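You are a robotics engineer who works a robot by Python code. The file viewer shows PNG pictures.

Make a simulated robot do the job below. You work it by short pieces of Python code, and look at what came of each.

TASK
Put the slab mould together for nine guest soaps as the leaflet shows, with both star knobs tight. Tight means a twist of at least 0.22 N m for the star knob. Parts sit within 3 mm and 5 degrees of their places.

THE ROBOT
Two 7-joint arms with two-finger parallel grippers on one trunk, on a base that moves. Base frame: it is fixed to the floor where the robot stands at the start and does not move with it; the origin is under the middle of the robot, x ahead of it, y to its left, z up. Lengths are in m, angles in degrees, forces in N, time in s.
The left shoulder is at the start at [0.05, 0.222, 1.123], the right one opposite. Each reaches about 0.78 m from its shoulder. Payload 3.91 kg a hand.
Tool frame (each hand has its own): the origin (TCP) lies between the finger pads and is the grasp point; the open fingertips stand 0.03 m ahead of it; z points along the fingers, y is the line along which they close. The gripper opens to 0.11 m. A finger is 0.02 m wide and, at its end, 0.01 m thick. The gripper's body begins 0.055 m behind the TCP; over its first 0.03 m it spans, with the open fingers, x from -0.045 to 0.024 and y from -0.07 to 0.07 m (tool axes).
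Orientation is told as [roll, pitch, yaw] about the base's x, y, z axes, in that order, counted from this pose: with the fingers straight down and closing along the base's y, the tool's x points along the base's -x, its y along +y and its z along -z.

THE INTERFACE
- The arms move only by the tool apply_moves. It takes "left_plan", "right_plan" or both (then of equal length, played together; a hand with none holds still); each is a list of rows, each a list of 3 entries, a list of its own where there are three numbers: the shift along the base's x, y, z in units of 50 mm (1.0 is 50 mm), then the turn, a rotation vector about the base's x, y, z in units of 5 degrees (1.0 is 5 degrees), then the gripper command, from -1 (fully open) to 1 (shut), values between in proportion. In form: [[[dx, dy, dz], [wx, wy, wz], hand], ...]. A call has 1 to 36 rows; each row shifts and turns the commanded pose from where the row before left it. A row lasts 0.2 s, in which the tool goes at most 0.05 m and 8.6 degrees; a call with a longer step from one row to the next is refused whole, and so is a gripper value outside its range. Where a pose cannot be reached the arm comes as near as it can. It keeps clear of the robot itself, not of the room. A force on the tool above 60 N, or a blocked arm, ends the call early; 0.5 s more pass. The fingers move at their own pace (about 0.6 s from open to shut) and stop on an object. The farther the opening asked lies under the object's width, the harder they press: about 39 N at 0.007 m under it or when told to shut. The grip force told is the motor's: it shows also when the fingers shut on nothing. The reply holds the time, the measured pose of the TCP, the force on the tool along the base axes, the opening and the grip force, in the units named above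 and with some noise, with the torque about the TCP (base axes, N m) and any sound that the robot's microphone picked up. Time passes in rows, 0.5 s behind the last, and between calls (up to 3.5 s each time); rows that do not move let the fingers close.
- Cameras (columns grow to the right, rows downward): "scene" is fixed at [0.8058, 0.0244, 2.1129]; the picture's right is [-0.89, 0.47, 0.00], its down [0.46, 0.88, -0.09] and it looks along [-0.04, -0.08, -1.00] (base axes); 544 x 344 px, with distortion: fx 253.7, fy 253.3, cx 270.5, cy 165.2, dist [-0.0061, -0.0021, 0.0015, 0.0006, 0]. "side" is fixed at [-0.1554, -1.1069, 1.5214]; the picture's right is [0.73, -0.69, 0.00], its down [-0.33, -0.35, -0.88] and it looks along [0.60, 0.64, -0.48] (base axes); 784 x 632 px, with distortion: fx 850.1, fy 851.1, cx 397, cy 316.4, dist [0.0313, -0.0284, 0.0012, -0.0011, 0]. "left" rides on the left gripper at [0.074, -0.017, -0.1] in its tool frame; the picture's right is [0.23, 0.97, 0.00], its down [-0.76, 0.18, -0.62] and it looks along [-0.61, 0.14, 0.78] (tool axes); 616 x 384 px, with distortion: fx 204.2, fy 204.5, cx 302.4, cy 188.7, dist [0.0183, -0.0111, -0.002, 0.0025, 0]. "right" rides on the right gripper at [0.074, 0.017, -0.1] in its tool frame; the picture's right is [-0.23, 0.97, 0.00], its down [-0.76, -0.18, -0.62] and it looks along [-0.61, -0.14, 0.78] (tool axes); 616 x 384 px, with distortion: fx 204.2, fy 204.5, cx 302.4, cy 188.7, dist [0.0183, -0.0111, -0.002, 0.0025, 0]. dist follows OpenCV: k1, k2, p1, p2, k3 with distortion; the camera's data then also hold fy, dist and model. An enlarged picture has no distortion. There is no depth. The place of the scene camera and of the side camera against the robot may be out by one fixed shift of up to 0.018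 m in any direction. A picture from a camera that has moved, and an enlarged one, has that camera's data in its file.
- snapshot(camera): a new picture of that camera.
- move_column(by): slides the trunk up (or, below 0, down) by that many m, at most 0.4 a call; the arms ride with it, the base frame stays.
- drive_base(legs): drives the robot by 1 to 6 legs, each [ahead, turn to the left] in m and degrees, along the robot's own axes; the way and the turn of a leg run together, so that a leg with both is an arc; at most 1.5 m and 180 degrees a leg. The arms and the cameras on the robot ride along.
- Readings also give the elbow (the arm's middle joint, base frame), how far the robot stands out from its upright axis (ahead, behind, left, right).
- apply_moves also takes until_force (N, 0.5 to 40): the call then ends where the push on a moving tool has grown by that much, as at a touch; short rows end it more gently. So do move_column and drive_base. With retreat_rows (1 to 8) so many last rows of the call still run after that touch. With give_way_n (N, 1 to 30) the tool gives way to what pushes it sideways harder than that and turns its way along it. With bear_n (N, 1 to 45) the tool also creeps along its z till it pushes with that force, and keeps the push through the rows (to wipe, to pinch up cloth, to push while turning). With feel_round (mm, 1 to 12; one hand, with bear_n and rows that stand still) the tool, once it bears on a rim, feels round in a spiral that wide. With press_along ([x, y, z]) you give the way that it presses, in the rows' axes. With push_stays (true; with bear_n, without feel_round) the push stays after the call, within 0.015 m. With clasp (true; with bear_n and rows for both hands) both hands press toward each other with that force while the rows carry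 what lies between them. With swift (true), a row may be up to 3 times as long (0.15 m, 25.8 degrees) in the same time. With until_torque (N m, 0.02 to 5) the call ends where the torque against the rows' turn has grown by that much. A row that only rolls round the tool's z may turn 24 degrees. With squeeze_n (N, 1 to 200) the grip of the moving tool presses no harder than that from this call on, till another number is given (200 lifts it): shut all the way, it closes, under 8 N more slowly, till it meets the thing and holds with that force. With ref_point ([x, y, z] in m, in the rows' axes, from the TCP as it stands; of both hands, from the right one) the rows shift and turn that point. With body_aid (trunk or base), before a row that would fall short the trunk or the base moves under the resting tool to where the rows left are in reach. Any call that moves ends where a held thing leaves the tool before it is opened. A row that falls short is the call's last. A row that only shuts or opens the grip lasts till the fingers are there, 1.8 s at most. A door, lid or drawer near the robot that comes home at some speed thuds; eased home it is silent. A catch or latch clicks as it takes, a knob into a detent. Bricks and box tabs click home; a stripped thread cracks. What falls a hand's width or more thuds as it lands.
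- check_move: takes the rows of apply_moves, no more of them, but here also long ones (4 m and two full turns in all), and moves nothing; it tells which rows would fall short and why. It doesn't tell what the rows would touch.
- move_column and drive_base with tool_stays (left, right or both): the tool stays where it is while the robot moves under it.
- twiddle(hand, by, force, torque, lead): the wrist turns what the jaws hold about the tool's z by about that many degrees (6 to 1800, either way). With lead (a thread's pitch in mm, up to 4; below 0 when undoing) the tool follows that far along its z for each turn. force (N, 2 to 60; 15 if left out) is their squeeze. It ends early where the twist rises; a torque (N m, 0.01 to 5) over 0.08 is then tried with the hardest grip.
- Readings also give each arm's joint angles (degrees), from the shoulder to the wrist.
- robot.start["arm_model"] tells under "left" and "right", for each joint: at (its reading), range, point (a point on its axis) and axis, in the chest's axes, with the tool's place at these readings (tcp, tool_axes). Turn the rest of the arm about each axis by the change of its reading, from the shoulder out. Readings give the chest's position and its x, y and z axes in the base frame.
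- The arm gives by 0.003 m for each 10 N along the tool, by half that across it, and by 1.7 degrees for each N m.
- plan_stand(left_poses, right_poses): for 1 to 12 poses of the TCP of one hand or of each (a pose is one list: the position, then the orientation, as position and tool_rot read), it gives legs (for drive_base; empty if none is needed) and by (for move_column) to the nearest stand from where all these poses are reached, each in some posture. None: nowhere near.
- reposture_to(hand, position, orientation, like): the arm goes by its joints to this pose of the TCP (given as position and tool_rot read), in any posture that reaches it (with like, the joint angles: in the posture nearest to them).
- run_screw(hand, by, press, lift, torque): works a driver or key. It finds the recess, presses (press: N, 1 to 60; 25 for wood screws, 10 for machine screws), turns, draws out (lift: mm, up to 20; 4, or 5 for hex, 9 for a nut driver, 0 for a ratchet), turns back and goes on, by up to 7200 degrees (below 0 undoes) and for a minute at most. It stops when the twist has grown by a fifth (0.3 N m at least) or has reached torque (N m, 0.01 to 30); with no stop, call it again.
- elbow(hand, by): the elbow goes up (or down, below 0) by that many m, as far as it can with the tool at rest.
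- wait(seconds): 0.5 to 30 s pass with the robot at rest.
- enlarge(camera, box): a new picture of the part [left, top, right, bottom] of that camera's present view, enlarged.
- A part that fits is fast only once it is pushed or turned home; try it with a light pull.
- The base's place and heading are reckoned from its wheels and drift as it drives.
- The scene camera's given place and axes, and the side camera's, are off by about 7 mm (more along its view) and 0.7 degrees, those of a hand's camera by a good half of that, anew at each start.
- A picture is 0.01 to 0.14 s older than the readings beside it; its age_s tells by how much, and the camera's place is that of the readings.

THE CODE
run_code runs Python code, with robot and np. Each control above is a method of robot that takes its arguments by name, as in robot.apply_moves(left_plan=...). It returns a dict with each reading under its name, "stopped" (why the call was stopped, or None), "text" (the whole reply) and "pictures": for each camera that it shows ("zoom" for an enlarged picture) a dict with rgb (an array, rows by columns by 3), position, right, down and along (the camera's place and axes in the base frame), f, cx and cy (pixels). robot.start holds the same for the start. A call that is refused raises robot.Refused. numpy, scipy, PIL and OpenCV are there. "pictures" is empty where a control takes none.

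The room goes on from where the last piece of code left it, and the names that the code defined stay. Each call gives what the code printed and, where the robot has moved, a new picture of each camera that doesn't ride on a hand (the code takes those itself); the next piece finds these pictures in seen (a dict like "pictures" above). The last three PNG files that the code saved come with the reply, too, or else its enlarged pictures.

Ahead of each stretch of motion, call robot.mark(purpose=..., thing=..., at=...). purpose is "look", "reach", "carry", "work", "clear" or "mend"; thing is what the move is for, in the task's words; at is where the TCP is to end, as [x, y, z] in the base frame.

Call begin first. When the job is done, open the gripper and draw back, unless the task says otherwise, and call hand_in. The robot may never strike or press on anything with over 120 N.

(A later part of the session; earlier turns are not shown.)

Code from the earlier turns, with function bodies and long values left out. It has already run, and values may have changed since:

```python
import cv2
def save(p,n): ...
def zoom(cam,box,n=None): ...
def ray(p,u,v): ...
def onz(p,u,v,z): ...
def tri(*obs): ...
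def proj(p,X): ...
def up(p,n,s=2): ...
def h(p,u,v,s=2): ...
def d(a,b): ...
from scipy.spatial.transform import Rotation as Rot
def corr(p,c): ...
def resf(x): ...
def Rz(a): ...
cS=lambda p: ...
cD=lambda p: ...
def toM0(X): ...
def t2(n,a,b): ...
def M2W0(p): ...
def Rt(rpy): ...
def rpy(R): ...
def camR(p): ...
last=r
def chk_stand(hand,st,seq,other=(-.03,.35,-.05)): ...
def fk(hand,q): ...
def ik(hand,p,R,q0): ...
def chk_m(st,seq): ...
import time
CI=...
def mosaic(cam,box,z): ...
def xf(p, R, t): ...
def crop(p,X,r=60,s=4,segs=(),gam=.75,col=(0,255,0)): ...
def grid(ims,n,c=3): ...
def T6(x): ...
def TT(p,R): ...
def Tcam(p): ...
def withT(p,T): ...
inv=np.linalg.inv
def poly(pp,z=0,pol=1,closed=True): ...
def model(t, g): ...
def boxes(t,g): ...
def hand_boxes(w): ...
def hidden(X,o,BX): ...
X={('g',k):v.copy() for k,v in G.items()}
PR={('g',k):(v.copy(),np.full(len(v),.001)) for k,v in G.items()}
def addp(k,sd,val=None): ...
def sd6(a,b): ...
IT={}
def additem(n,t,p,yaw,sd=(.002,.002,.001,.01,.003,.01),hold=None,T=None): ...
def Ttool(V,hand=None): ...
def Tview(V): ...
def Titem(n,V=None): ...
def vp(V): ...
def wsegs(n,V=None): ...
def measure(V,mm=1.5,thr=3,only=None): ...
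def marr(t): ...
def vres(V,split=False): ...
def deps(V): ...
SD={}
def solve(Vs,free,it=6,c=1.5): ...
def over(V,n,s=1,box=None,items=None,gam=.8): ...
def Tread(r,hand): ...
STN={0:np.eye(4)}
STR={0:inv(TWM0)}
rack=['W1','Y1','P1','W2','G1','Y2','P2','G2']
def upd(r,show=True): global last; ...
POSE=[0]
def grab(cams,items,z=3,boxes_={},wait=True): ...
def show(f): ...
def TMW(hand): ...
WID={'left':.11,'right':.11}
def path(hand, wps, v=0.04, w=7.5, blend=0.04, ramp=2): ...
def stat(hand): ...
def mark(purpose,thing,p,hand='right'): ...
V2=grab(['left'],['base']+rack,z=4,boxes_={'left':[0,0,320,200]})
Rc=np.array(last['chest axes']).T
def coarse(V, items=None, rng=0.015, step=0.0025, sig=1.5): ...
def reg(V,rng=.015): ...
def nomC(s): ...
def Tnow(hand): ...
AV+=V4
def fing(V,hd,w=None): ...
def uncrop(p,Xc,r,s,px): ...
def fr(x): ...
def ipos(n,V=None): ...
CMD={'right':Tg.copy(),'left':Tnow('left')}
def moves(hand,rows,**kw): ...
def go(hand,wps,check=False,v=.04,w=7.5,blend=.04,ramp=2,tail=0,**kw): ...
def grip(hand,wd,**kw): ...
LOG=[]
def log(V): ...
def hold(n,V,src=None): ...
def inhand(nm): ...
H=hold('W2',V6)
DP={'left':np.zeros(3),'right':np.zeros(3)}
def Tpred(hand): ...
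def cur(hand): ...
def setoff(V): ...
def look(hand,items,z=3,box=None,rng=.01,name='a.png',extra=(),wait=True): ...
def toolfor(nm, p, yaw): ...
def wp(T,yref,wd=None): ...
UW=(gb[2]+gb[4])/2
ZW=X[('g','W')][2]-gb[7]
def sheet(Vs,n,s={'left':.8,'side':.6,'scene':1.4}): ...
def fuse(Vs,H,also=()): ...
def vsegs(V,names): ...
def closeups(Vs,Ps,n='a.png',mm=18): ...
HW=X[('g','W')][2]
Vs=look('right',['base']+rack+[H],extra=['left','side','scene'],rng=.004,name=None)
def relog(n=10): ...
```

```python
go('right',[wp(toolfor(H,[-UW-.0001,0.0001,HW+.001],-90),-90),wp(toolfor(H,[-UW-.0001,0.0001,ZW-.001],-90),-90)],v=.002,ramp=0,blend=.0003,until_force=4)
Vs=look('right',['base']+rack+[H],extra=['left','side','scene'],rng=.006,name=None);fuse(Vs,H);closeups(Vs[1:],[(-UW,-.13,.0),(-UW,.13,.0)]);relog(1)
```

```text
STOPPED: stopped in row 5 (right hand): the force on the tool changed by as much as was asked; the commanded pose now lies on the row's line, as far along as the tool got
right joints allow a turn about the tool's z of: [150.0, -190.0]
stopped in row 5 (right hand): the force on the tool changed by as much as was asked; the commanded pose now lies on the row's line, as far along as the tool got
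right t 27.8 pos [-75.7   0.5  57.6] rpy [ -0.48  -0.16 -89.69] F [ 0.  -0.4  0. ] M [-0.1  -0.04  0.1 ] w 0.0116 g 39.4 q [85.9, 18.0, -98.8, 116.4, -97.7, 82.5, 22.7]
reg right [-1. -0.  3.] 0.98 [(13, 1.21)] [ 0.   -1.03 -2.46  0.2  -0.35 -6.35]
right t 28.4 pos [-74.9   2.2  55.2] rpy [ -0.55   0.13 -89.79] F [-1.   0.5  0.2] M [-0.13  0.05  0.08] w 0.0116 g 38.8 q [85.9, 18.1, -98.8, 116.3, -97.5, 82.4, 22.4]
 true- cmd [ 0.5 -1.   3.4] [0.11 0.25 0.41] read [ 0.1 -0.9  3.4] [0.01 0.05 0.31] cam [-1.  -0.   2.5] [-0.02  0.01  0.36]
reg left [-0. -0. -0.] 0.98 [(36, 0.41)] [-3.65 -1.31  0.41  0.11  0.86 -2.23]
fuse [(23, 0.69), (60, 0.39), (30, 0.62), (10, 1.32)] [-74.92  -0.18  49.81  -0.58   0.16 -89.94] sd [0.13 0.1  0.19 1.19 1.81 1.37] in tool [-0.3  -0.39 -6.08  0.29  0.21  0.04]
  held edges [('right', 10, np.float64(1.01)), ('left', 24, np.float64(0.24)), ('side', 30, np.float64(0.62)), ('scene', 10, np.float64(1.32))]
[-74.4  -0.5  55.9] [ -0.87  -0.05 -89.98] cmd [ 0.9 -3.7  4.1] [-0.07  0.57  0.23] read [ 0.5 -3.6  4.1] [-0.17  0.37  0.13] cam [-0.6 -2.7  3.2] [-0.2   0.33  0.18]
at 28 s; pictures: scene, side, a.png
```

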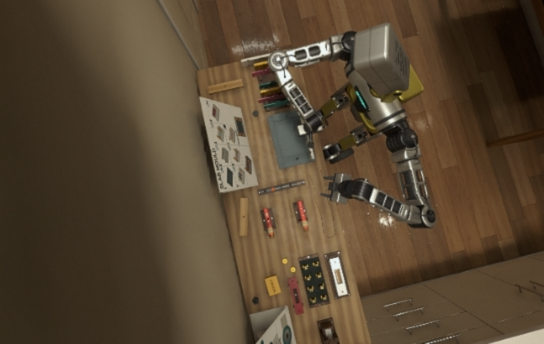

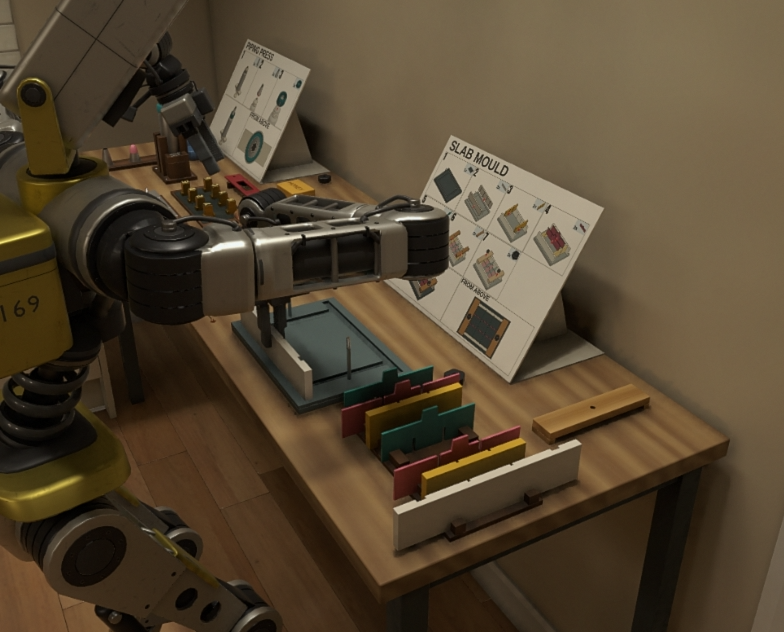

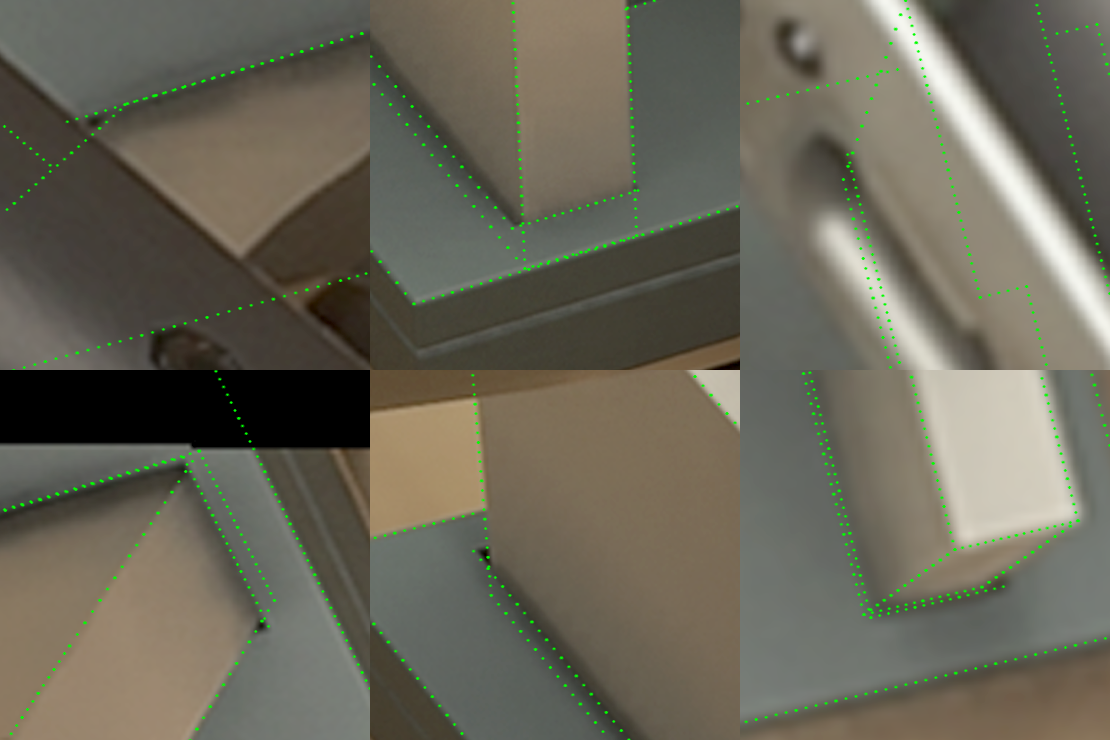

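```python
go('right',[wp(toolfor(H,[-UW-.0002,0.0,ZW+.0001],-90),-90)],v=.002,ramp=0)
Vs=look('right',['base']+rack+[H],extra=['left','side','scene'],rng=.003,name=None);fuse(Vs,H);closeups(Vs[1:],[(-UW,-.13,.0),(-UW,.13,.0)]);relog(1)
```

```text
right joints allow a turn about the tool's z of: [150.0, -190.0]
right t 28.8 pos [-75.8  -0.3  55.7] rpy [ -0.29  -0.21 -90.04] F [ 0.1  1.2 -0.5] M [-0.03  0.03  0.15] w 0.0116 g 39.1 q [86.1, 17.8, -99.1, 117.0, -98.6, 82.6, 23.9]
reg right [-0.8 -0.  -0.8] 0.99 [(14, 0.81)] [-0.01 -1.17 -2.41 -5.44 -6.2   0.03]
right t 29.3 pos [-77.1   1.7  54.5] rpy [  0.9   -0.28 -90.41] F [ 0.1  1.5 -0.5] M [ 0.13 -0.02  0.17] w 0.0116 g 38.9 q [86.1, 17.8, -99.1, 117.0, -98.5, 82.6, 23.9]
 true- cmd [-0.5 -1.7  2.8] [-0.15 -0.62 -0.14] read [-1.1 -0.3  1.4] [-0.41 -0.3  -0.  ] cam [-1.2 -0.   2.4] [-0.36 -0.31 -0.01]
reg left [-0. -0. -0.] 0.98 [(37, 0.44)] [-3.99 -1.08  0.66  0.96  1.44 -1.89]
fuse [(24, 0.71), (61, 0.45), (31, 0.66), (10, 1.82)] [-76.15  -0.17  49.78   0.43   0.16 -90.14] sd [0.13 0.1  0.18 1.17 1.78 1.29] in tool [-0.31 -0.34 -6.17  0.31  0.27  0.17]
  held edges [('right', 10, np.float64(0.57)), ('left', 24, np.float64(0.46)), ('side', 31, np.float64(0.67)), ('scene', 10, np.float64(1.82))]
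[-75.8  -0.5  56. ] [  0.12  -0.11 -90.31] cmd [ 0.8 -3.9  4.3] [ 0.03  0.16 -0.05] read [ 0.2 -2.5  2.8] [-0.23  0.48  0.09] cam [ 0.1 -2.2  3.9] [-0.18  0.47  0.09]
at 29 s; pictures: scene, side, a.png
```

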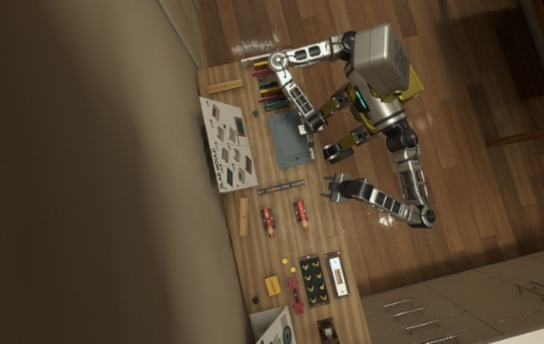

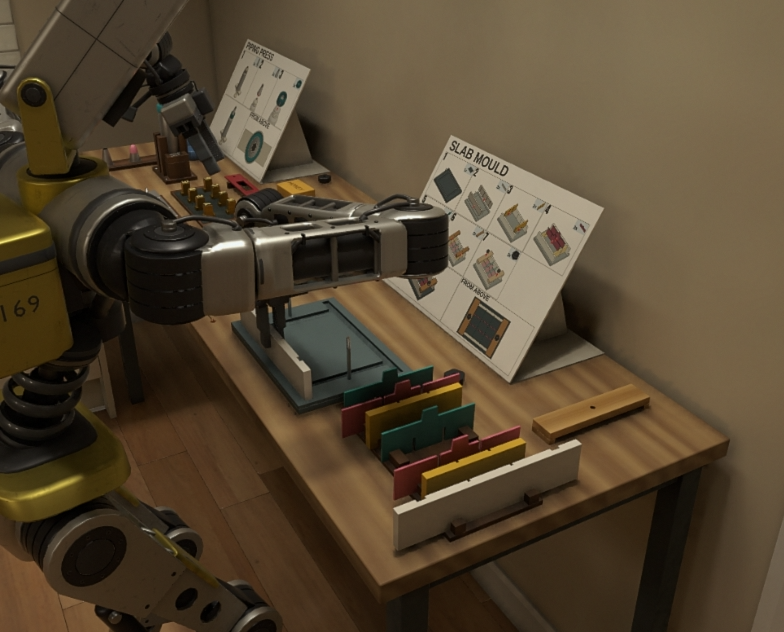

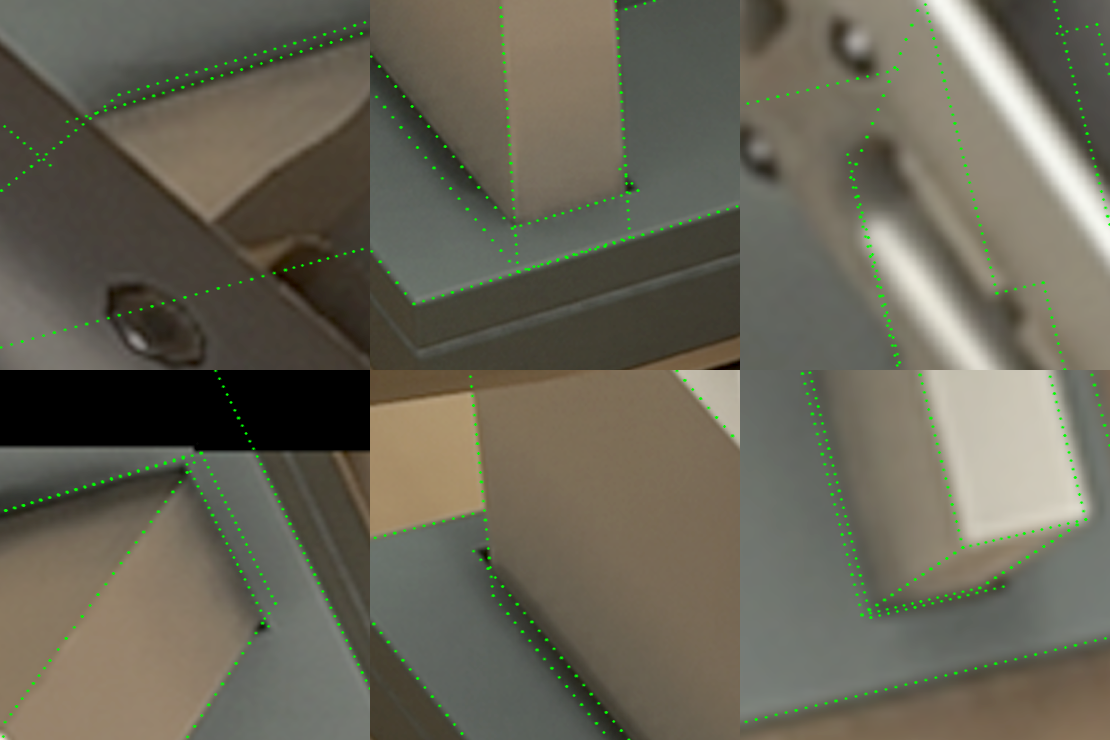

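```python
placed=[]
def drop(H,V,name):
    T=Titem(H,V);e=Rot.from_matrix(T[:3,:3]).as_euler('xyz',degrees=True)
    additem(name,IT[H][0],T[:3,3],e[2],sd=(.001,.001,.001,.01,.003,.005));placed.append(name)
TL=[Ttool(V2[0])]
def regleft(U):
    k=('e',U['pose'],'left');D_=inv(Ttool(U))@TL[0];X[k]=np.r_[D_[:3,3],Rot.from_matrix(D_[:3,:3]).as_rotvec()];PR[k]=(X[k].copy(),np.array(sd6(.0002,.04)));U['m']={}
    for mm in(1.5,.7):
        measure(U,mm,only=[n for n in U['items'] if n.startswith('base') or n in rack]);r=solve([U],lambda q:q==k)
    print('left',r,((X[k]-PR[k][0])*1000).round(2))
def look(hand,items,z=3,box=None,rng=.01,name=None,extra=(),wait=True):
    bx={'left':[0,0,320,200]} if hand!='left' else {}
    if box: bx[hand]=box
    Vs=grab([hand]+list(extra),items,z=z,boxes_=bx,wait=wait);V=Vs[0];D_=inv(Ttool(V))@Tpred(hand)
    k=('e',V['pose'],hand);X[k]=np.r_[D_[:3,3],Rot.from_matrix(D_[:3,:3]).as_rotvec()]
    PR[k]=(X[k].copy(),np.array(sd6(rng/3,.3)))
    dlt,sc=coarse(V,rng=rng,step=min(.0025,rng/4));X[k][:3]+=Ttool(V)[:3,:3].T@(-dlt);V['m']={}
    for mm in(2.5,1.5,.8,.6):
        measure(V,mm,only=[n for n in items if not IT[n][2]]);r=solve([V],lambda q:q==k)
    print('reg',(dlt*1000).round(1),round(sc,2),r);setoff(V);stat(hand);log(V)
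    for U in Vs[1:]:
        if U['cam']=='left': regleft(U)
        else:
            measure(U,1,only=[items[0]]);print(U['cam'],'base residual',np.median(np.abs(vres(U))).round(2),end='; ')
    if name: over(V,name,2.4/z)
    return Vs if extra else V
def refit(Vs,names,mms=(1.5,.8,.6)):
    for n in names: PR[('i',n)]=(X[('i',n)].copy(),PR[('i',n)][1])
    for mm in mms:
        for U in Vs: measure(U,mm,only=names)
        r=solve(Vs,lambda q:q[0]=='i' and q[1] in names)
    print(r)
    for n in names: print('  ',n,ipos(n),'sd',(SD.get(('i',n),np.zeros(6))*1000).round(2))
EX=['left','side','scene']
drop(H,Vs[0],'Wn')
c=cur('right');mark('clear','side wall',(c[0],c[1],.13));grip('right',.027)
pw=Titem('W1')[:3,3];mark('reach','second side wall',(pw[0],pw[1],.049))
go('right',[(c[0],c[1],.135,-90),(pw[0],pw[1],.135,-180),(pw[0],pw[1],.09,-180)],v=.04,blend=.035)
Vs=look('right',['base']+rack+placed,extra=EX,rng=.012,name='a.png');refit(Vs,placed)
```

```text
right joints allow a turn about the tool's z of: [150.0, -190.0]
right t 29.9 pos [-75.8  -0.5  56. ] rpy [  0.12  -0.11 -90.31] F [ 0.2  0.8 -0.2] M [0.03 0.01 0.01] w 0.0272 g 0.1 q [86.1, 17.5, -99.1, 116.6, -98.2, 82.9, 23.7]
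right joints allow a turn about the tool's z of: [140.0, -200.0]
right t 33.7 pos [  28.  -445.4   90. ] rpy [   0.13   -0.19 -180.  ] F [-0.  -0.2 -0.1] M [ 0.02  0.01 -0.02] w 0.0272 g 0.1 q [86.2, 98.3, -92.0, 112.9, -91.8, 84.9, 28.1]
reg [ 1.3 -2.   1.3] 0.94 [(171, 0.71)]
right t 34.2 pos [  27.4 -443.2   88.3] rpy [   0.05   -0.66 -179.97] F [ 0.  -0.1  0.3] M [-0.02 -0.    0.02] w 0.0272 g 0.1 q [86.3, 98.4, -92.0, 113.0, -91.8, 84.9, 28.1]
 true- cmd [ 0.3 -1.7  2.7] [ 0.11  0.63 -0.02] read [-0.4 -0.4  3.8] [0.33 0.56 0.14] cam [-1.6 -0.3  1.9] [0.35 0.51 0.02]
left [(175, 0.52)] [-0.11  0.02 -0.09  0.26 -0.31  0.16]
side base residual 0.85; scene base residual 0.83; [(170, 0.71), (212, 0.48), (24, 0.85), (69, 0.68)]
   Wn [-76.09   0.11  50.41   0.26   0.04 -90.12] sd [0.1  0.04 0.09 1.54 0.66 0.31]
at 34 s; pictures: scene, side, a.png
```

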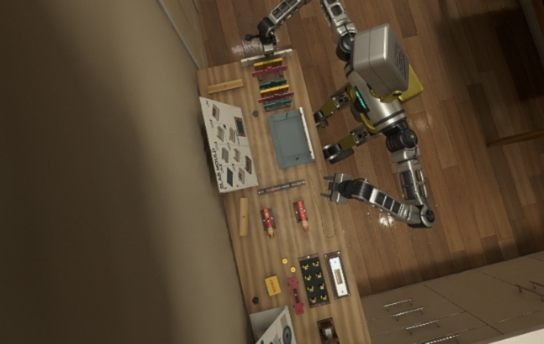

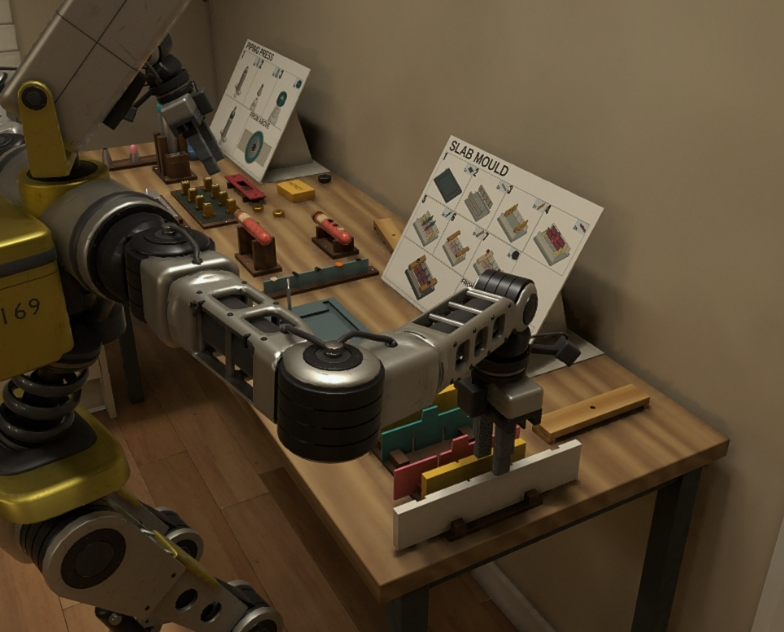

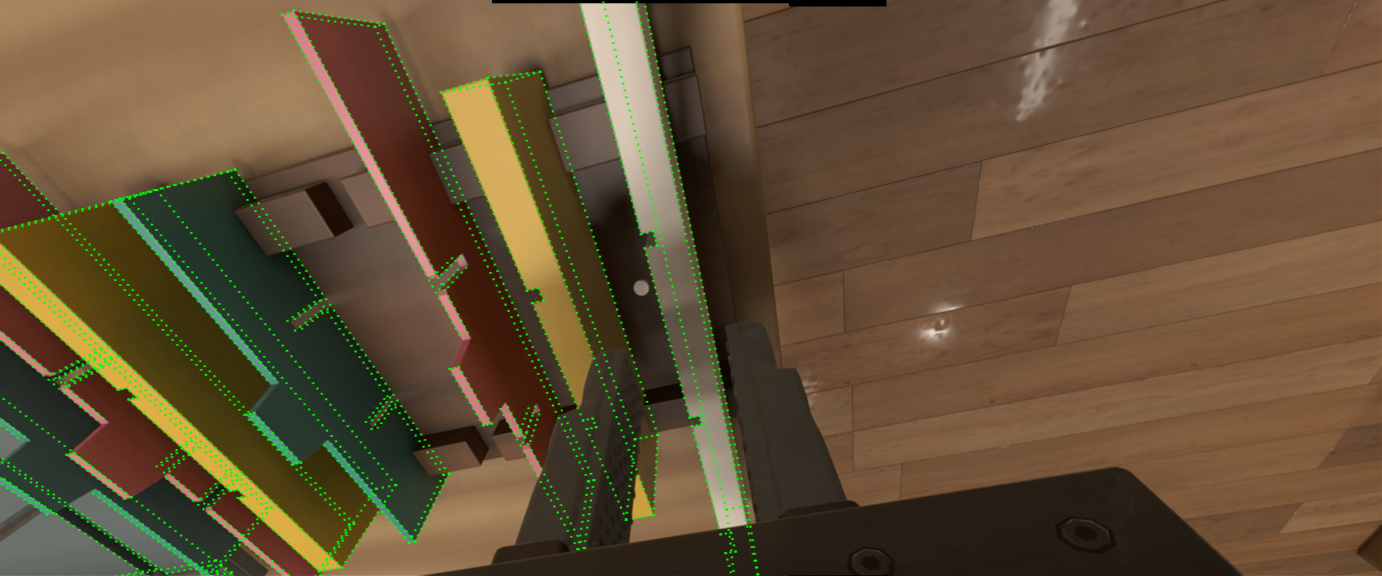

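```python
BASE=['base']
def newbase(Vs,others=()):
    old=BASE[0];n='base%d'%POSE[0];additem(n,'base',None,None,sd=[.002,.002,1e-5,1e-5,1e-5,.01],T=Titem(old));BASE[0]=n
    for U in Vs: U['items'][0]=n;U['m'].pop(old,None)
    refit(Vs,[n]+list(others))
newbase(Vs,placed)
def items(*h_): return BASE+rack+placed+list(h_)
def pick(n,yaw,du=0,z=.049,dv=0):
    pw=Titem(n)[:3,3]
    go('right',[(pw[0]+du,pw[1]+dv,(cur('right')[2]+z)/2+.008,yaw),(pw[0]+du,pw[1]+dv,z,yaw)],v=.015,ramp=1,blend=.005)
    V=look('right',items(),rng=.005);c=cur('right');WID['right']=0
    if abs(c[1]-pw[1]-dv)>.0009: go('right',[(c[0],pw[1]+dv,c[2],yaw)],ramp=0,tail=2)
    else: grip('right',0)
    rack.remove(n);V=look('right',items(),rng=.004);return hold(n,V),V
H,V=pick('W1',-180)
assert .009<last['right_gripper_width']<.014
mark('carry','second side wall',toolfor(H,[UW,0,ZW],90)[:3,3])
c=cur('right');T=toolfor(H,[UW,0.001,HW+.007],90)
go('right',[(c[0],c[1],.165,-180),(*T[:2,3],.165,-90),wp(T,-90)],v=.03)
Vs=look('right',items(H),extra=EX,rng=.01);fuse(Vs,H);closeups(Vs[1:],[(UW,-.13,.0),(UW,.13,.0)]);relog(1)
```

```text
[(170, 0.7), (212, 0.5), (23, 0.89), (69, 0.7)]
   base11 [-0.03 -0.01  0.   -0.    0.   -0.01] sd [0.03 0.04 0.01 0.01 0.01 0.35]
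   Wn [-76.09   0.13  50.43   0.26   0.05 -90.12] sd [0.1  0.04 0.09 1.55 0.67 0.31]
right joints allow a turn about the tool's z of: [140.0, -200.0]
right t 35.4 pos [  28.  -445.4   49. ] rpy [   0.   -0. -180.] F [0.5 0.5 0.7] M [ 0.01 -0.01  0.04] w 0.0272 g 0.1 q [82.0, 97.5, -95.9, 111.8, -94.7, 76.7, 28.9]
reg [0.4 0.4 0.4] 0.93 [(99, 0.65)]
right t 35.9 pos [  27.1 -445.5   49.1] rpy [   0.16   -0.17 -180.47] F [0.  0.3 0.3] M [0.01 0.01 0.02] w 0.0272 g 0.1 q [82.0, 97.5, -95.9, 111.9, -94.7, 76.8, 28.8]
 true- cmd [-0.6 -1.8  2.7] [-0.05  0.81 -0.49] read [-0.2 -1.4  4.5] [0.32 0.56 0.04] cam [-1.2 -0.5  2.3] [0.24 0.48 0.01]
right joints allow a turn about the tool's z of: [140.0, -200.0]
right t 36.4 pos [  27.1 -445.5   49.1] rpy [   0.16   -0.17 -180.47] F [-0.  0. -0.] M [ 0.    0.03 -0.  ] w 0.0111 g 39.2 q [82.0, 97.5, -95.9, 111.9, -94.7, 76.8, 28.8]
reg [-0.  -0.  -0.3] 0.94 [(89, 0.69)]
right t 36.9 pos [  27.1 -445.5   49.3] rpy [   0.16   -0.14 -180.43] F [0.1 0.5 0.1] M [ 0.02 -0.01  0.05] w 0.0111 g 39.4 q [82.0, 97.5, -95.9, 111.9, -94.7, 76.7, 28.8]
 true- cmd [-0.5 -1.9  2.9] [-0.04  0.78 -0.45] read [-0.2 -1.6  4.7] [ 0.22  0.54 -0.02] cam [-1.3 -0.5  2.6] [0.2  0.46 0.01]
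held [(100, 0.66)] [  27.78 -445.25   42.69   -0.22    0.35   -0.1 ] in tool [  -0.67   -0.3    -6.6    -0.06    0.21 -179.67]
right joints allow a turn about the tool's z of: [180.0, -160.0]
right t 42.2 pos [76.3  0.3 68.7] rpy [ -0.89   0.94 -90.35] F [-1.2  0.1 -2.2] M [-0.    0.04  0.01] w 0.0111 g 38.6 q [85.3, 21.0, -93.5, 89.2, -94.0, 83.8, -8.2]
reg [0.8 4.2 2.5] 0.89 [(29, 0.82)]
right t 42.7 pos [73.9 -3.5 70.2] rpy [  0.84   0.83 -90.12] F [ 0.1  0.1 -1.7] M [-0.01 -0.01  0.02] w 0.0111 g 38.9 q [85.4, 21.0, -93.5, 89.2, -94.0, 83.8, -8.2]
 true- cmd [-3.  -5.7  4.4] [-0.16 -0.95 -0.25] read [-1.7 -3.3  7.4] [ 0.   -0.85 -0.23] cam [-3.4 -2.3  6.3] [-0.1  -0.93 -0.12]
left [(146, 0.53)] [-0.04  0.02  0.06  0.39  0.19 -0.33]
side base residual 0.76; scene base residual 0.63; fuse [(39, 1.09), (165, 0.49), (66, 0.61), (46, 0.5)] [74.75 -1.93 60.6  -0.01 -0.84 90.26] sd [0.1  0.07 0.14 1.   0.71 0.61] in tool [  -0.58   -0.33   -7.48   -0.18   -0.41 -179.75]
  held edges [('right', 10, np.float64(0.65)), ('left', 19, np.float64(0.26)), ('side', 28, np.float64(0.45)), ('scene', 13, np.float64(0.31))]
[75.1 -2.6 68.1] [ -0.17   0.43 -89.99] cmd [-1.7 -4.7  2.3] [-0.56  0.06 -0.1 ] read [-0.5 -2.4  5.3] [-0.4   0.17 -0.08] cam [-2.2 -1.4  4.2] [-0.5   0.09  0.03]
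at 43 s; pictures: scene, side, a.png
```

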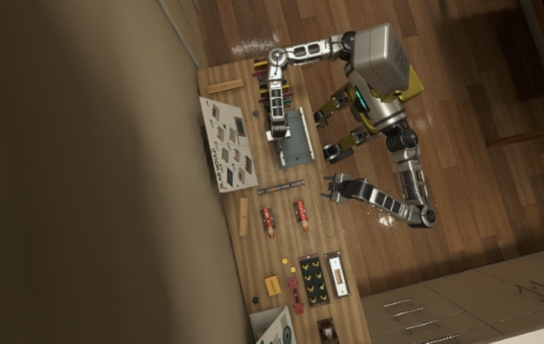

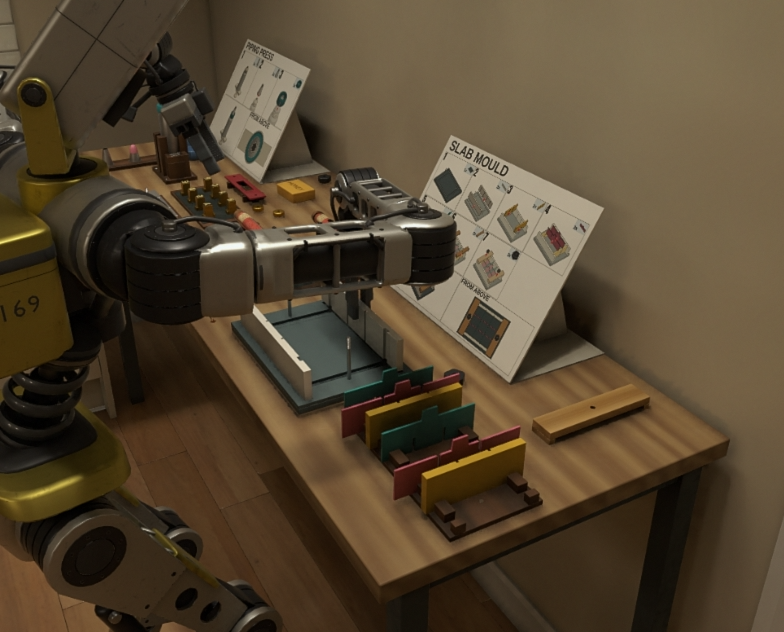

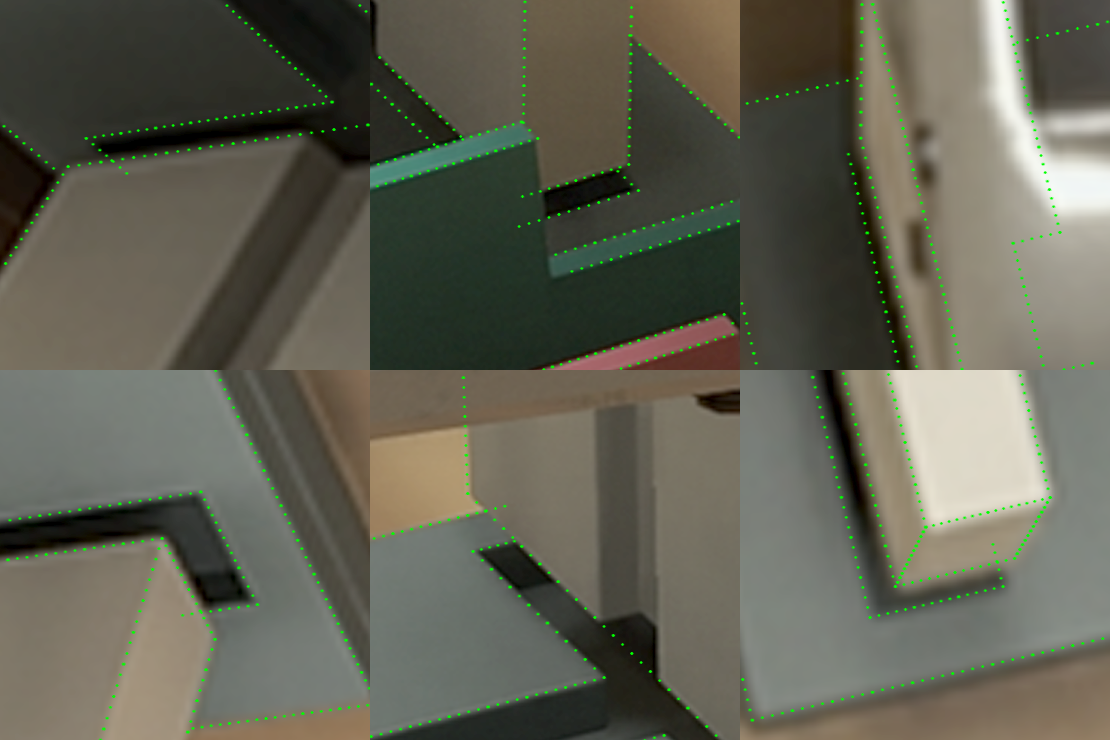

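```python
for c in CI: addp(('k',c),[.01,.005,.005,.003,.005])
def vres(V,split=False):
    Ti=inv(Tview(V));p=V['p'];r={};k=X[('k',V['cam'])]
    for n,m in V['m'].items():
        T=Ti@Titem(n,V);S=marr(IT[n][0])[m[:,0].astype(int)]@T[:3,:3].T+T[:3,3]
        N=np.cross(S[:,0],S[:,1]);N/=np.linalg.norm(N[:,:2],axis=1)[:,None]
        x=((m[:,1]-p['cx'])/p['f']-k[1])/(1+k[0]);y=((m[:,2]-p['cy'])/p['f']-k[2])/(1+k[0]+k[3]);s=1+k[4]*(x*x+y*y)
        r[n]=(N[:,0]*x*s+N[:,1]*y*s+N[:,2])*p['f']/m[:,3]
    return r if split else (np.concatenate(list(r.values())) if r else np.zeros(0))
_deps=deps
def deps(V): return _deps(V)|{('k',V['cam'])}
Xbak={k:v.copy() for k,v in X.items()}
ALL=list({id(V):V for V in AV+LOG+Vs}.values())
print([round(float(np.median(np.abs(vres(V)))),2) for V in ALL])
t0=time.time();print(solve(ALL,lambda k:True,it=6),time.time()-t0)
show(lambda k:k[0] in('k','g','c','st'));relog(20);print(ipos(H,Vs[0]),ipos('Wn'))
```

```text
[0.26, 0.26, 0.23, 0.33, 0.31, 0.27, 0.44, 0.35, 0.46, 0.5, 0.98, 0.73, 1.03, 0.71, 0.7, 0.65, 0.76, 1.09, 0.49, 0.61, 0.5]
[(208, 0.3), (339, 0.28), (273, 0.28), (180, 0.32), (130, 0.32), (212, 0.28), (224, 0.4), (225, 0.32), (142, 0.29), (150, 0.3), (27, 0.57), (24, 0.46), (23, 0.74), (24, 1.0), (170, 0.59), (99, 0.51), (100, 0.55), (39, 0.25), (165, 0.47), (66, 0.63), (46, 0.5)] 5.132825136184692
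('g', 'base') [ 96.13 141.78  69.3   91.68  82.52 104.86 134.57   5.49] sd [0.13 0.19 0.09 0.12 0.11 0.14 0.18 0.04]
('g', 'W') [133.89   5.93  55.07  91.89 104.66  31.27   1.92   4.45   3.49] sd [0.18 0.01 0.11 0.13 0.15 0.05 0.02 0.03 0.03]
('g', 'Y') [73.86  5.91 55.07 23.81  1.93  3.5 ] sd [0.1  0.01 0.12 0.04 0.02 0.03]
('g', 'P') [95.21  1.51 47.28 31.31  2.01 10.96 15.93] sd [0.13 0.01 0.09 0.05 0.02 0.03 0.03]
('g', 'G') [72.88  1.51 47.3  23.84  2.08 10.96 15.89] sd [0.1  0.01 0.1  0.04 0.02 0.04 0.03]
('c', 'scene') [-3.43  1.38 -1.19  1.5   3.31  0.53] sd [2.23 2.17 4.39 2.4  1.5  0.34]
('c', 'side') [-1.66 -0.02  0.97 -1.91  2.11 -0.2 ] sd [0.46 0.91 2.76 2.79 1.34 0.24]
('c', 'left') [1.42 0.25 1.79 1.11 0.31 3.43] sd [2.07 1.85 1.93 2.33 2.75 2.31]
('c', 'right') [-1.56  3.47  6.48  0.88  0.9   0.73] sd [0.25 0.33 0.36 1.52 1.33 1.42]
('st', 0, 'left') [-0.91 -0.31 -0.48  0.88 -0.3  -1.61] sd [1.88 2.02 1.78 2.21 2.12 2.79]
('st', 0, 'right') [-4.49 -3.46  4.45 -1.16 -2.63  0.44] sd [0.75 0.67 0.9  1.36 1.49 1.48]
('st', 1, 'left') [-0.08 -4.23  0.76 -0.2   0.37  1.54] sd [1.99 2.01 1.74 2.06 2.13 2.97]
('st', 1, 'right') [-6.34 -3.36  3.   -1.15 -1.66  4.17] sd [0.93 0.93 0.87 1.46 1.59 2.02]
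('k', 'scene') [ 2.22  0.66 -0.21  1.45  3.13] sd [3.58 2.44 2.62 0.68 3.46]
('k', 'side') [ 0.53  0.86  1.68 -0.18  0.02] sd [1.84 1.32 2.96 1.11 3.85]
('k', 'left') [ 0.53  0.24  0.52 -0.56  0.36] sd [1.29 0.74 1.64 0.95 0.35]
('k', 'right') [ 0.17 -0.62 -1.44  0.65 -0.24] sd [1.08 0.45 1.42 0.72 0.21]
[  28.3 -333.5   48.3] [-0.28  0.12  0.27] cmd [0.5 1.  3.2] [-0.1   0.02  0.07] read [-0.8 -0.3  2.2] [-0.02  0.02  0.03] cam [-1.6 -0.8  1.6] [-0.15  0.02  0.  ]
[  28.1 -335.2   48.5] [ 0.09  0.05 -0.04] cmd [0.3 0.6 3.4] [-0.07 -0.11  0.03] read [-0.8 -1.4  2.8] [-0.15 -0.06  0.02] cam [-1.6  0.3  1.2] [-0.06 -0.12 -0.  ]
[-75.7  -5.   70.5] [  0.05   0.13 -89.73] cmd [ 0.6 -4.3  3.8] [-0.1   0.02  0.25] read [ 0.4 -4.1  2.6] [-0.11  0.04  0.13] cam [-0.2 -2.4  0.4] [0.04 0.16 0.12]
[-75.8   4.   63.5] [ -0.17   0.14 -89.72] cmd [0.6 0.6 5. ] [-0.02  0.08  0.51] read [1.  0.4 3.8] [-0.1   0.27  0.15] cam [0.1 0.  2.6] [-0.07  0.42  0.07]
[-74.8   1.9  54.9] [ -0.55   0.19 -89.88] cmd [ 1.5 -1.   2.8] [0.16 0.25 0.29] read [ 1.1 -0.9  2.8] [0.06 0.05 0.19] cam [0.  0.  1.9] [0.03 0.01 0.24]
[-76.5   1.4  54.6] [  0.59   0.05 -90.27] cmd [ 1.1 -1.7  2.8] [ 0.18 -0.32 -0.05] read [ 0.5 -0.3  1.3] [-0.08  0.    0.09] cam [0.4 0.  2.4] [-0.04 -0.    0.09]
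[  27.4 -443.    87.7] [   0.07   -0.49 -179.99] cmd [ 0.9 -1.4  1.9] [ 0.08  0.46 -0.09] read [ 0.2 -0.   3. ] [0.3  0.38 0.07] cam [-1.   0.1  1.2] [ 0.32  0.33 -0.05]
[  27.  -445.3   48.5] [  0.18   0.01 179.5 ] cmd [ 0.  -1.5  2. ] [-0.08  0.63 -0.56] read [ 0.4 -1.   3.8] [ 0.29  0.39 -0.04] cam [-0.7 -0.1  1.6] [ 0.2   0.3  -0.06]
[  27.  -445.3   48.6] [  0.16   0.03 179.54] cmd [ 0.  -1.4  2.2] [-0.06  0.6  -0.52] read [ 0.3 -1.1  3.9] [ 0.21  0.36 -0.1 ] cam [-0.8 -0.1  1.8] [ 0.18  0.28 -0.06]
[75.2 -2.8 66.7] [ -0.18   0.85 -89.95] cmd [-0.7 -4.8  0.7] [-0.15  0.07 -0.11] read [ 0.5 -2.5  3.7] [ 0.02  0.17 -0.09] cam [-1.1 -1.4  2.6] [-0.09  0.09  0.02]
[74.75 -1.91 60.48 -0.   -0.81 90.25] [-75.52  -0.16  49.86  -0.58   0.02 -90.2 ]
at 43 s; pictures: none, as the robot has not moved
```

```python
for k,v in Xbak.items(): X[k]=v.copy()
def look(hand,items,z=3,box=None,rng=.01,name=None,extra=(),wait=True):
    bx={'left':[0,0,320,200]} if hand!='left' else {}
    if box: bx[hand]=box
    Vs=grab([hand]+list(extra),items,z=z,boxes_=bx,wait=wait);V=Vs[0];D_=inv(Ttool(V))@Tpred(hand)
    k=('e',V['pose'],hand);X[k]=np.r_[D_[:3,3],0,0,0]
    PR[k]=(X[k].copy(),np.array(sd6(rng/3,.15)))
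    dlt,sc=coarse(V,rng=rng,step=min(.0025,rng/4));X[k][:3]+=Ttool(V)[:3,:3].T@(-dlt);V['m']={}
    for mm in(2.5,1.5,.8,.6):
        measure(V,mm,only=[n for n in items if not IT[n][2]]);r=solve([V],lambda q:q==k)
    print('reg',(dlt*1000).round(1),round(sc,2),r,end=' ');setoff(V);V['cmd']=CMD[hand].copy();V['read']=Tread(last,hand);LOG.append(V)
    for U in Vs[1:]:
        if U['cam']=='left': regleft(U)
        else:
            measure(U,1,only=[items[0]]);print(U['cam'],'base res',np.median(np.abs(vres(U))).round(2),end='; ')
    print('F',(TMW(hand)[:3,:3]@last.get(hand+'_mean force',last[hand+'_contact_force'])).round(2))
    if not extra: relog(1)
    if name: over(V,name,2.4/z)
    return Vs if extra else V
def hold(n,V,src=None):
    hd=V['cam'];nm=n+'h';additem(nm,IT[n][0],None,None,sd=[.0002,.001,.0001,.03,.001,.01],hold=hd,T=inv(Ttool(V))@Titem(n));V['items'].append(nm)
    for mm in(2,1,.6):
        measure(V,mm,only=[nm]);r=solve([V],lambda k:k==('i',nm))
    print('held',r,ipos(nm,V),'in tool',inhand(nm));return nm
def see(Ps,rng=.004,also=(),allc=False):
    global Vs
    Vs=look('right',items(H),extra=EX,rng=rng);fuse(Vs,H,also);closeups(Vs if allc else Vs[1:],Ps);relog(1)
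go('right',[wp(toolfor(H,[UW+.0001,0,HW+.0015],90),-90)],v=.003,ramp=1)
see([(UW,-.13,.0),(UW,.13,.0)])
```

```text
right joints allow a turn about the tool's z of: [180.0, -160.0]
right t 43.6 pos [76.4 -0.5 64.1] rpy [ -0.18  -0.41 -90.25] F [-0.6 -0.1 -1.8] M [0.02 0.   0.01] w 0.0111 g 38.9 q [85.2, 19.7, -94.0, 87.7, -94.3, 84.2, -7.8]
reg [-0. -0. -0.] 0.96 [(25, 0.56)] left [(144, 0.55)] [-0.07 -0.02  0.05  0.35  0.04 -0.14]
side base res 0.77; scene base res 0.73; F [-0.09 -0.   -1.22]
fuse [(34, 0.76), (164, 0.55), (66, 0.73), (43, 0.51)] [76.42  0.33 56.93 -0.13  0.04 89.7 ] sd [0.1  0.07 0.16 1.07 0.92 0.62] in tool [  -0.73   -0.38   -6.82   -0.43    0.09 -179.88]
  held edges [('right', 11, np.float64(0.18)), ('left', 20, np.float64(0.4)), ('side', 29, np.float64(0.36)), ('scene', 13, np.float64(0.25))]
[76.8 -0.4 63.7] [ -0.3    0.05 -90.41] cmd [-1.3 -4.6  2. ] [-0.1   0.18 -0.26] read [-1.4 -3.3  5.1] [-0.07  0.4   0.1 ] cam [-1.6 -3.1  3.8] [-0.09  0.33  0.09]
at 44 s; pictures: scene, side, a.png
```

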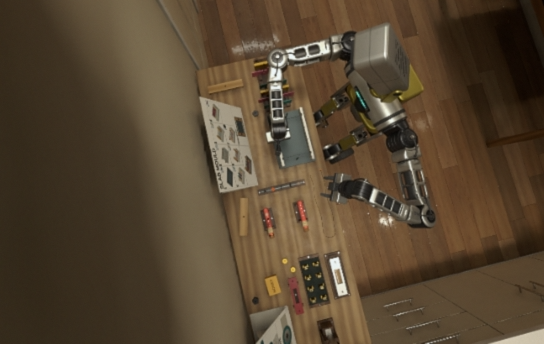

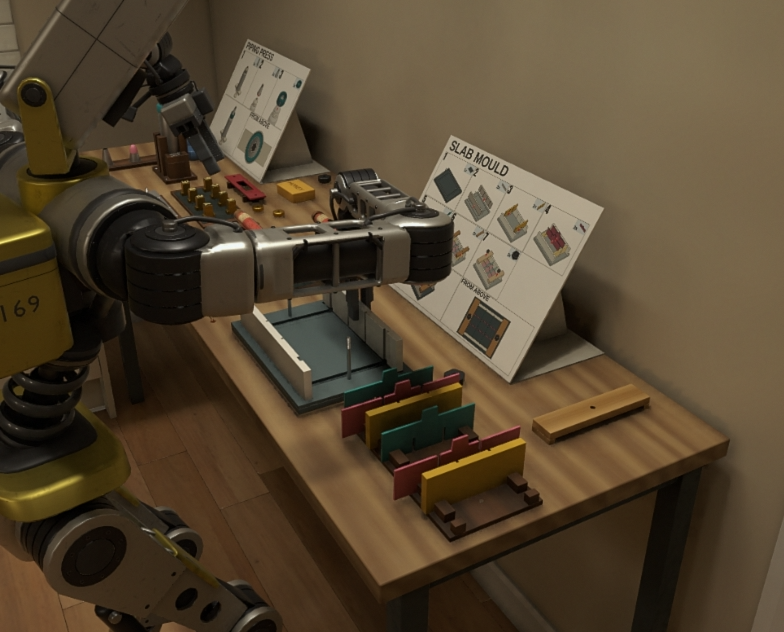

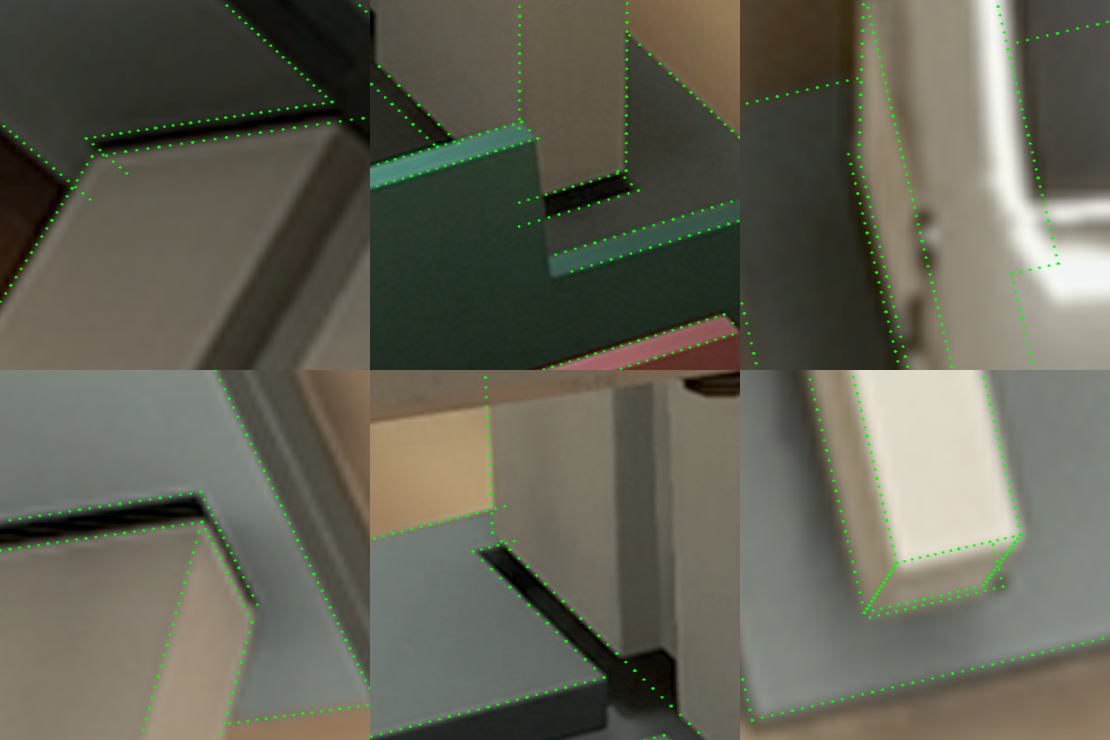

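```python
def insert(p,yaw,tyaw,z1,z2,gain=.65,v=.002,F=4,hand='right'):
    c=cur(hand);a=wp(toolfor(H,[p[0],p[1],z1],yaw),tyaw)
    q=np.r_[a[:3],a[5],a[3]];g=c+gain*(q-c)
    W=[(g[0],g[1],q[2],g[5],None,(g[3],g[4]))]
    if z2 is not None: W.append((g[0],g[1],q[2]+z2-z1,g[5],None,(g[3],g[4])))
    return go(hand,W,v=v,ramp=0,blend=.0003,**({'until_force':F} if F else {}))
insert([UW+.0001,0],90,-90,HW+.0008,ZW-.001)
see([(UW,-.13,.0),(UW,.13,.0)],rng=.005)
```

```text
right joints allow a turn about the tool's z of: [180.0, -160.0]
right t 45.5 pos [76.6 -0.6 55.3] rpy [ -0.39   0.07 -90.22] F [-0.8  0.3 -1. ] M [0.07 0.09 0.16] w 0.0111 g 39.0 q [84.5, 19.9, -94.3, 87.7, -94.8, 83.4, -8.0]
reg [ 0.4  0.8 -1.7] 0.95 [(22, 0.54)] left [(143, 0.5)] [-0.1   0.03 -0.07  0.16 -0.07  0.02]
side base res 0.66; scene base res 0.64; F [-0.58  0.05 -0.92]
fuse [(30, 0.31), (160, 0.5), (58, 0.67), (43, 0.57)] [75.81 -0.38 49.97 -0.28 -0.11 89.84] sd [0.1  0.07 0.14 1.09 1.05 0.63] in tool [  -0.77   -0.31   -6.53   -0.68    0.01 -179.84]
  held edges [('right', 11, np.float64(0.17)), ('left', 17, np.float64(0.51)), ('side', 25, np.float64(0.8)), ('scene', 12, np.float64(0.35))]
[76.2 -1.2 56.5] [ -0.4    0.12 -90.32] cmd [-1.8 -5.2  3.2] [-0.05  0.2  -0.36] read [-1.7 -3.9  3.8] [-0.1   0.4  -0.01] cam [-2.1 -2.1  3.9] [-0.1   0.34  0.02]
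at 46 s; pictures: scene, side, a.png
```

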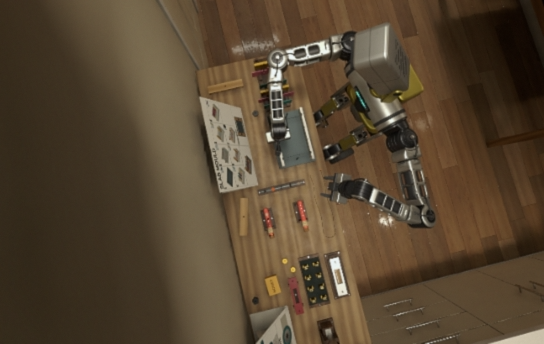

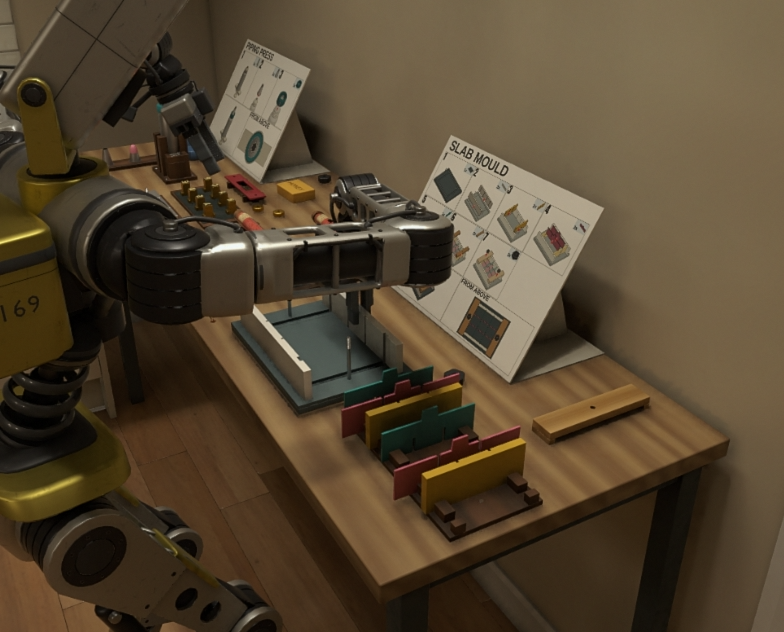

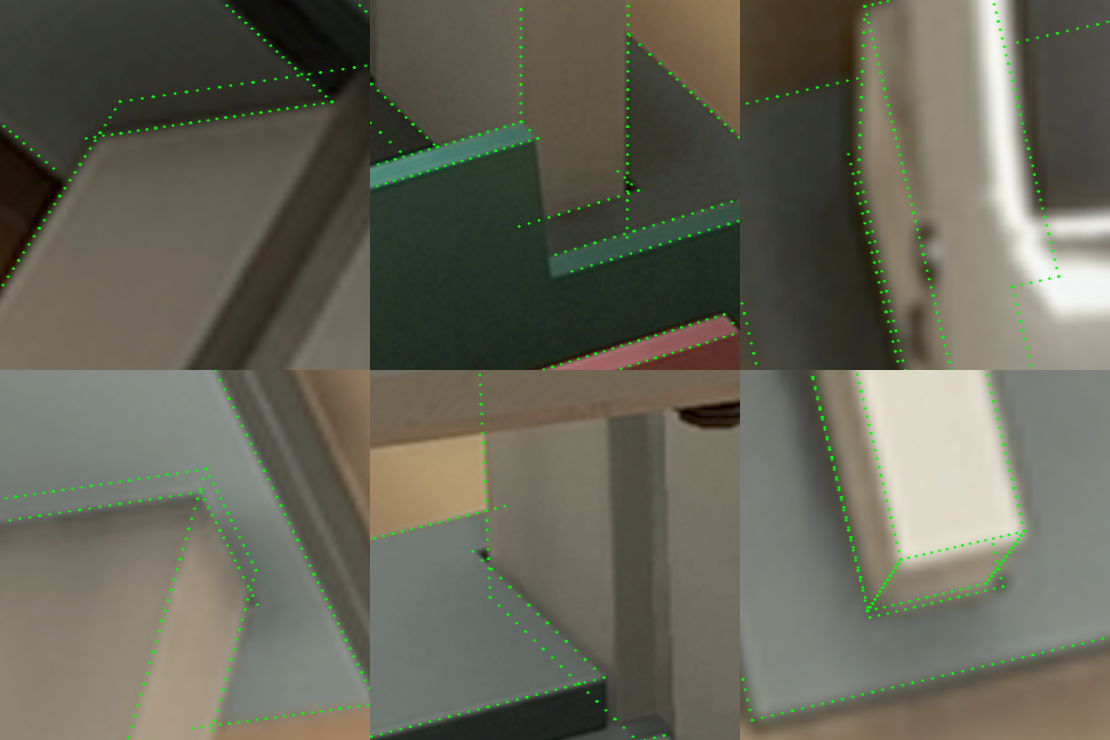

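```python
DPM=DP['right'].copy()
def leave(name,thing,nxt,nthing,yaw,du=0,op=.027,zg=.049,zh=.092,zt=.135):
    global Vs
    drop(H,Vs[0],name);c=cur('right');mark('clear',thing,(c[0],c[1],zt));grip('right',op)
    pw=Titem(nxt)[:3,3]+[du,0,0];mark('reach',nthing,(pw[0],pw[1],zg));q=pw+DP['right']-np.array([-.0002,-.0008,.0035])
    go('right',[(c[0],c[1],zt,c[5],None,tuple(c[3:5])),(q[0],q[1],zt,yaw),(q[0],q[1],zh,yaw)],v=.04,blend=.03)
    Vs=look('right',items(),extra=EX,rng=.01,name='a.png');newbase(Vs,placed)
leave('Wf','second side wall','Y1','end wall',-180,du=.022)
over(Vs[1],'b.png',1.1)
```

```text
right joints allow a turn about the tool's z of: [180.0, -160.0]
right t 46.6 pos [76.2 -1.2 56.5] rpy [ -0.4    0.12 -90.32] F [-0.1  0.1 -0.4] M [ 0.01  0.02 -0.01] w 0.0272 g 0.1 q [84.5, 19.9, -94.3, 87.7, -94.8, 83.4, -8.0]
right joints allow a turn about the tool's z of: [130.0, -200.0]
right t 50.4 pos [  48.4 -413.    92. ] rpy [   0.25   -0.15 -180.  ] F [-0.2  0.4  0.2] M [ 0.01  0.02 -0.  ] w 0.0272 g 0.1 q [86.2, 91.4, -91.6, 111.8, -92.0, 85.1, 33.9]
reg [ 0.  -4.2  0. ] 0.92 [(165, 0.62)] left [(153, 0.52)] [-0.05  0.01 -0.01  0.35 -0.28  0.14]
side base res 0.62; scene base res 0.7; F [-0.13 -0.35 -0.09]
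[(165, 0.62), (213, 0.46), (34, 0.41), (76, 0.48)]
   base17 [-0.    0.01  0.   -0.   -0.   -0.01] sd [0.04 0.04 0.01 0.01 0.01 0.39]
   Wn [-76.08   0.06  50.35   0.26   0.04 -90.12] sd [0.13 0.04 0.12 1.55 0.67 0.31]
   Wf [75.88 -0.22 49.87 -0.18  0.02 89.83] sd [0.09 0.04 0.06 1.88 0.5  0.36]
at 51 s; pictures: scene, side, a.png, b.png
```

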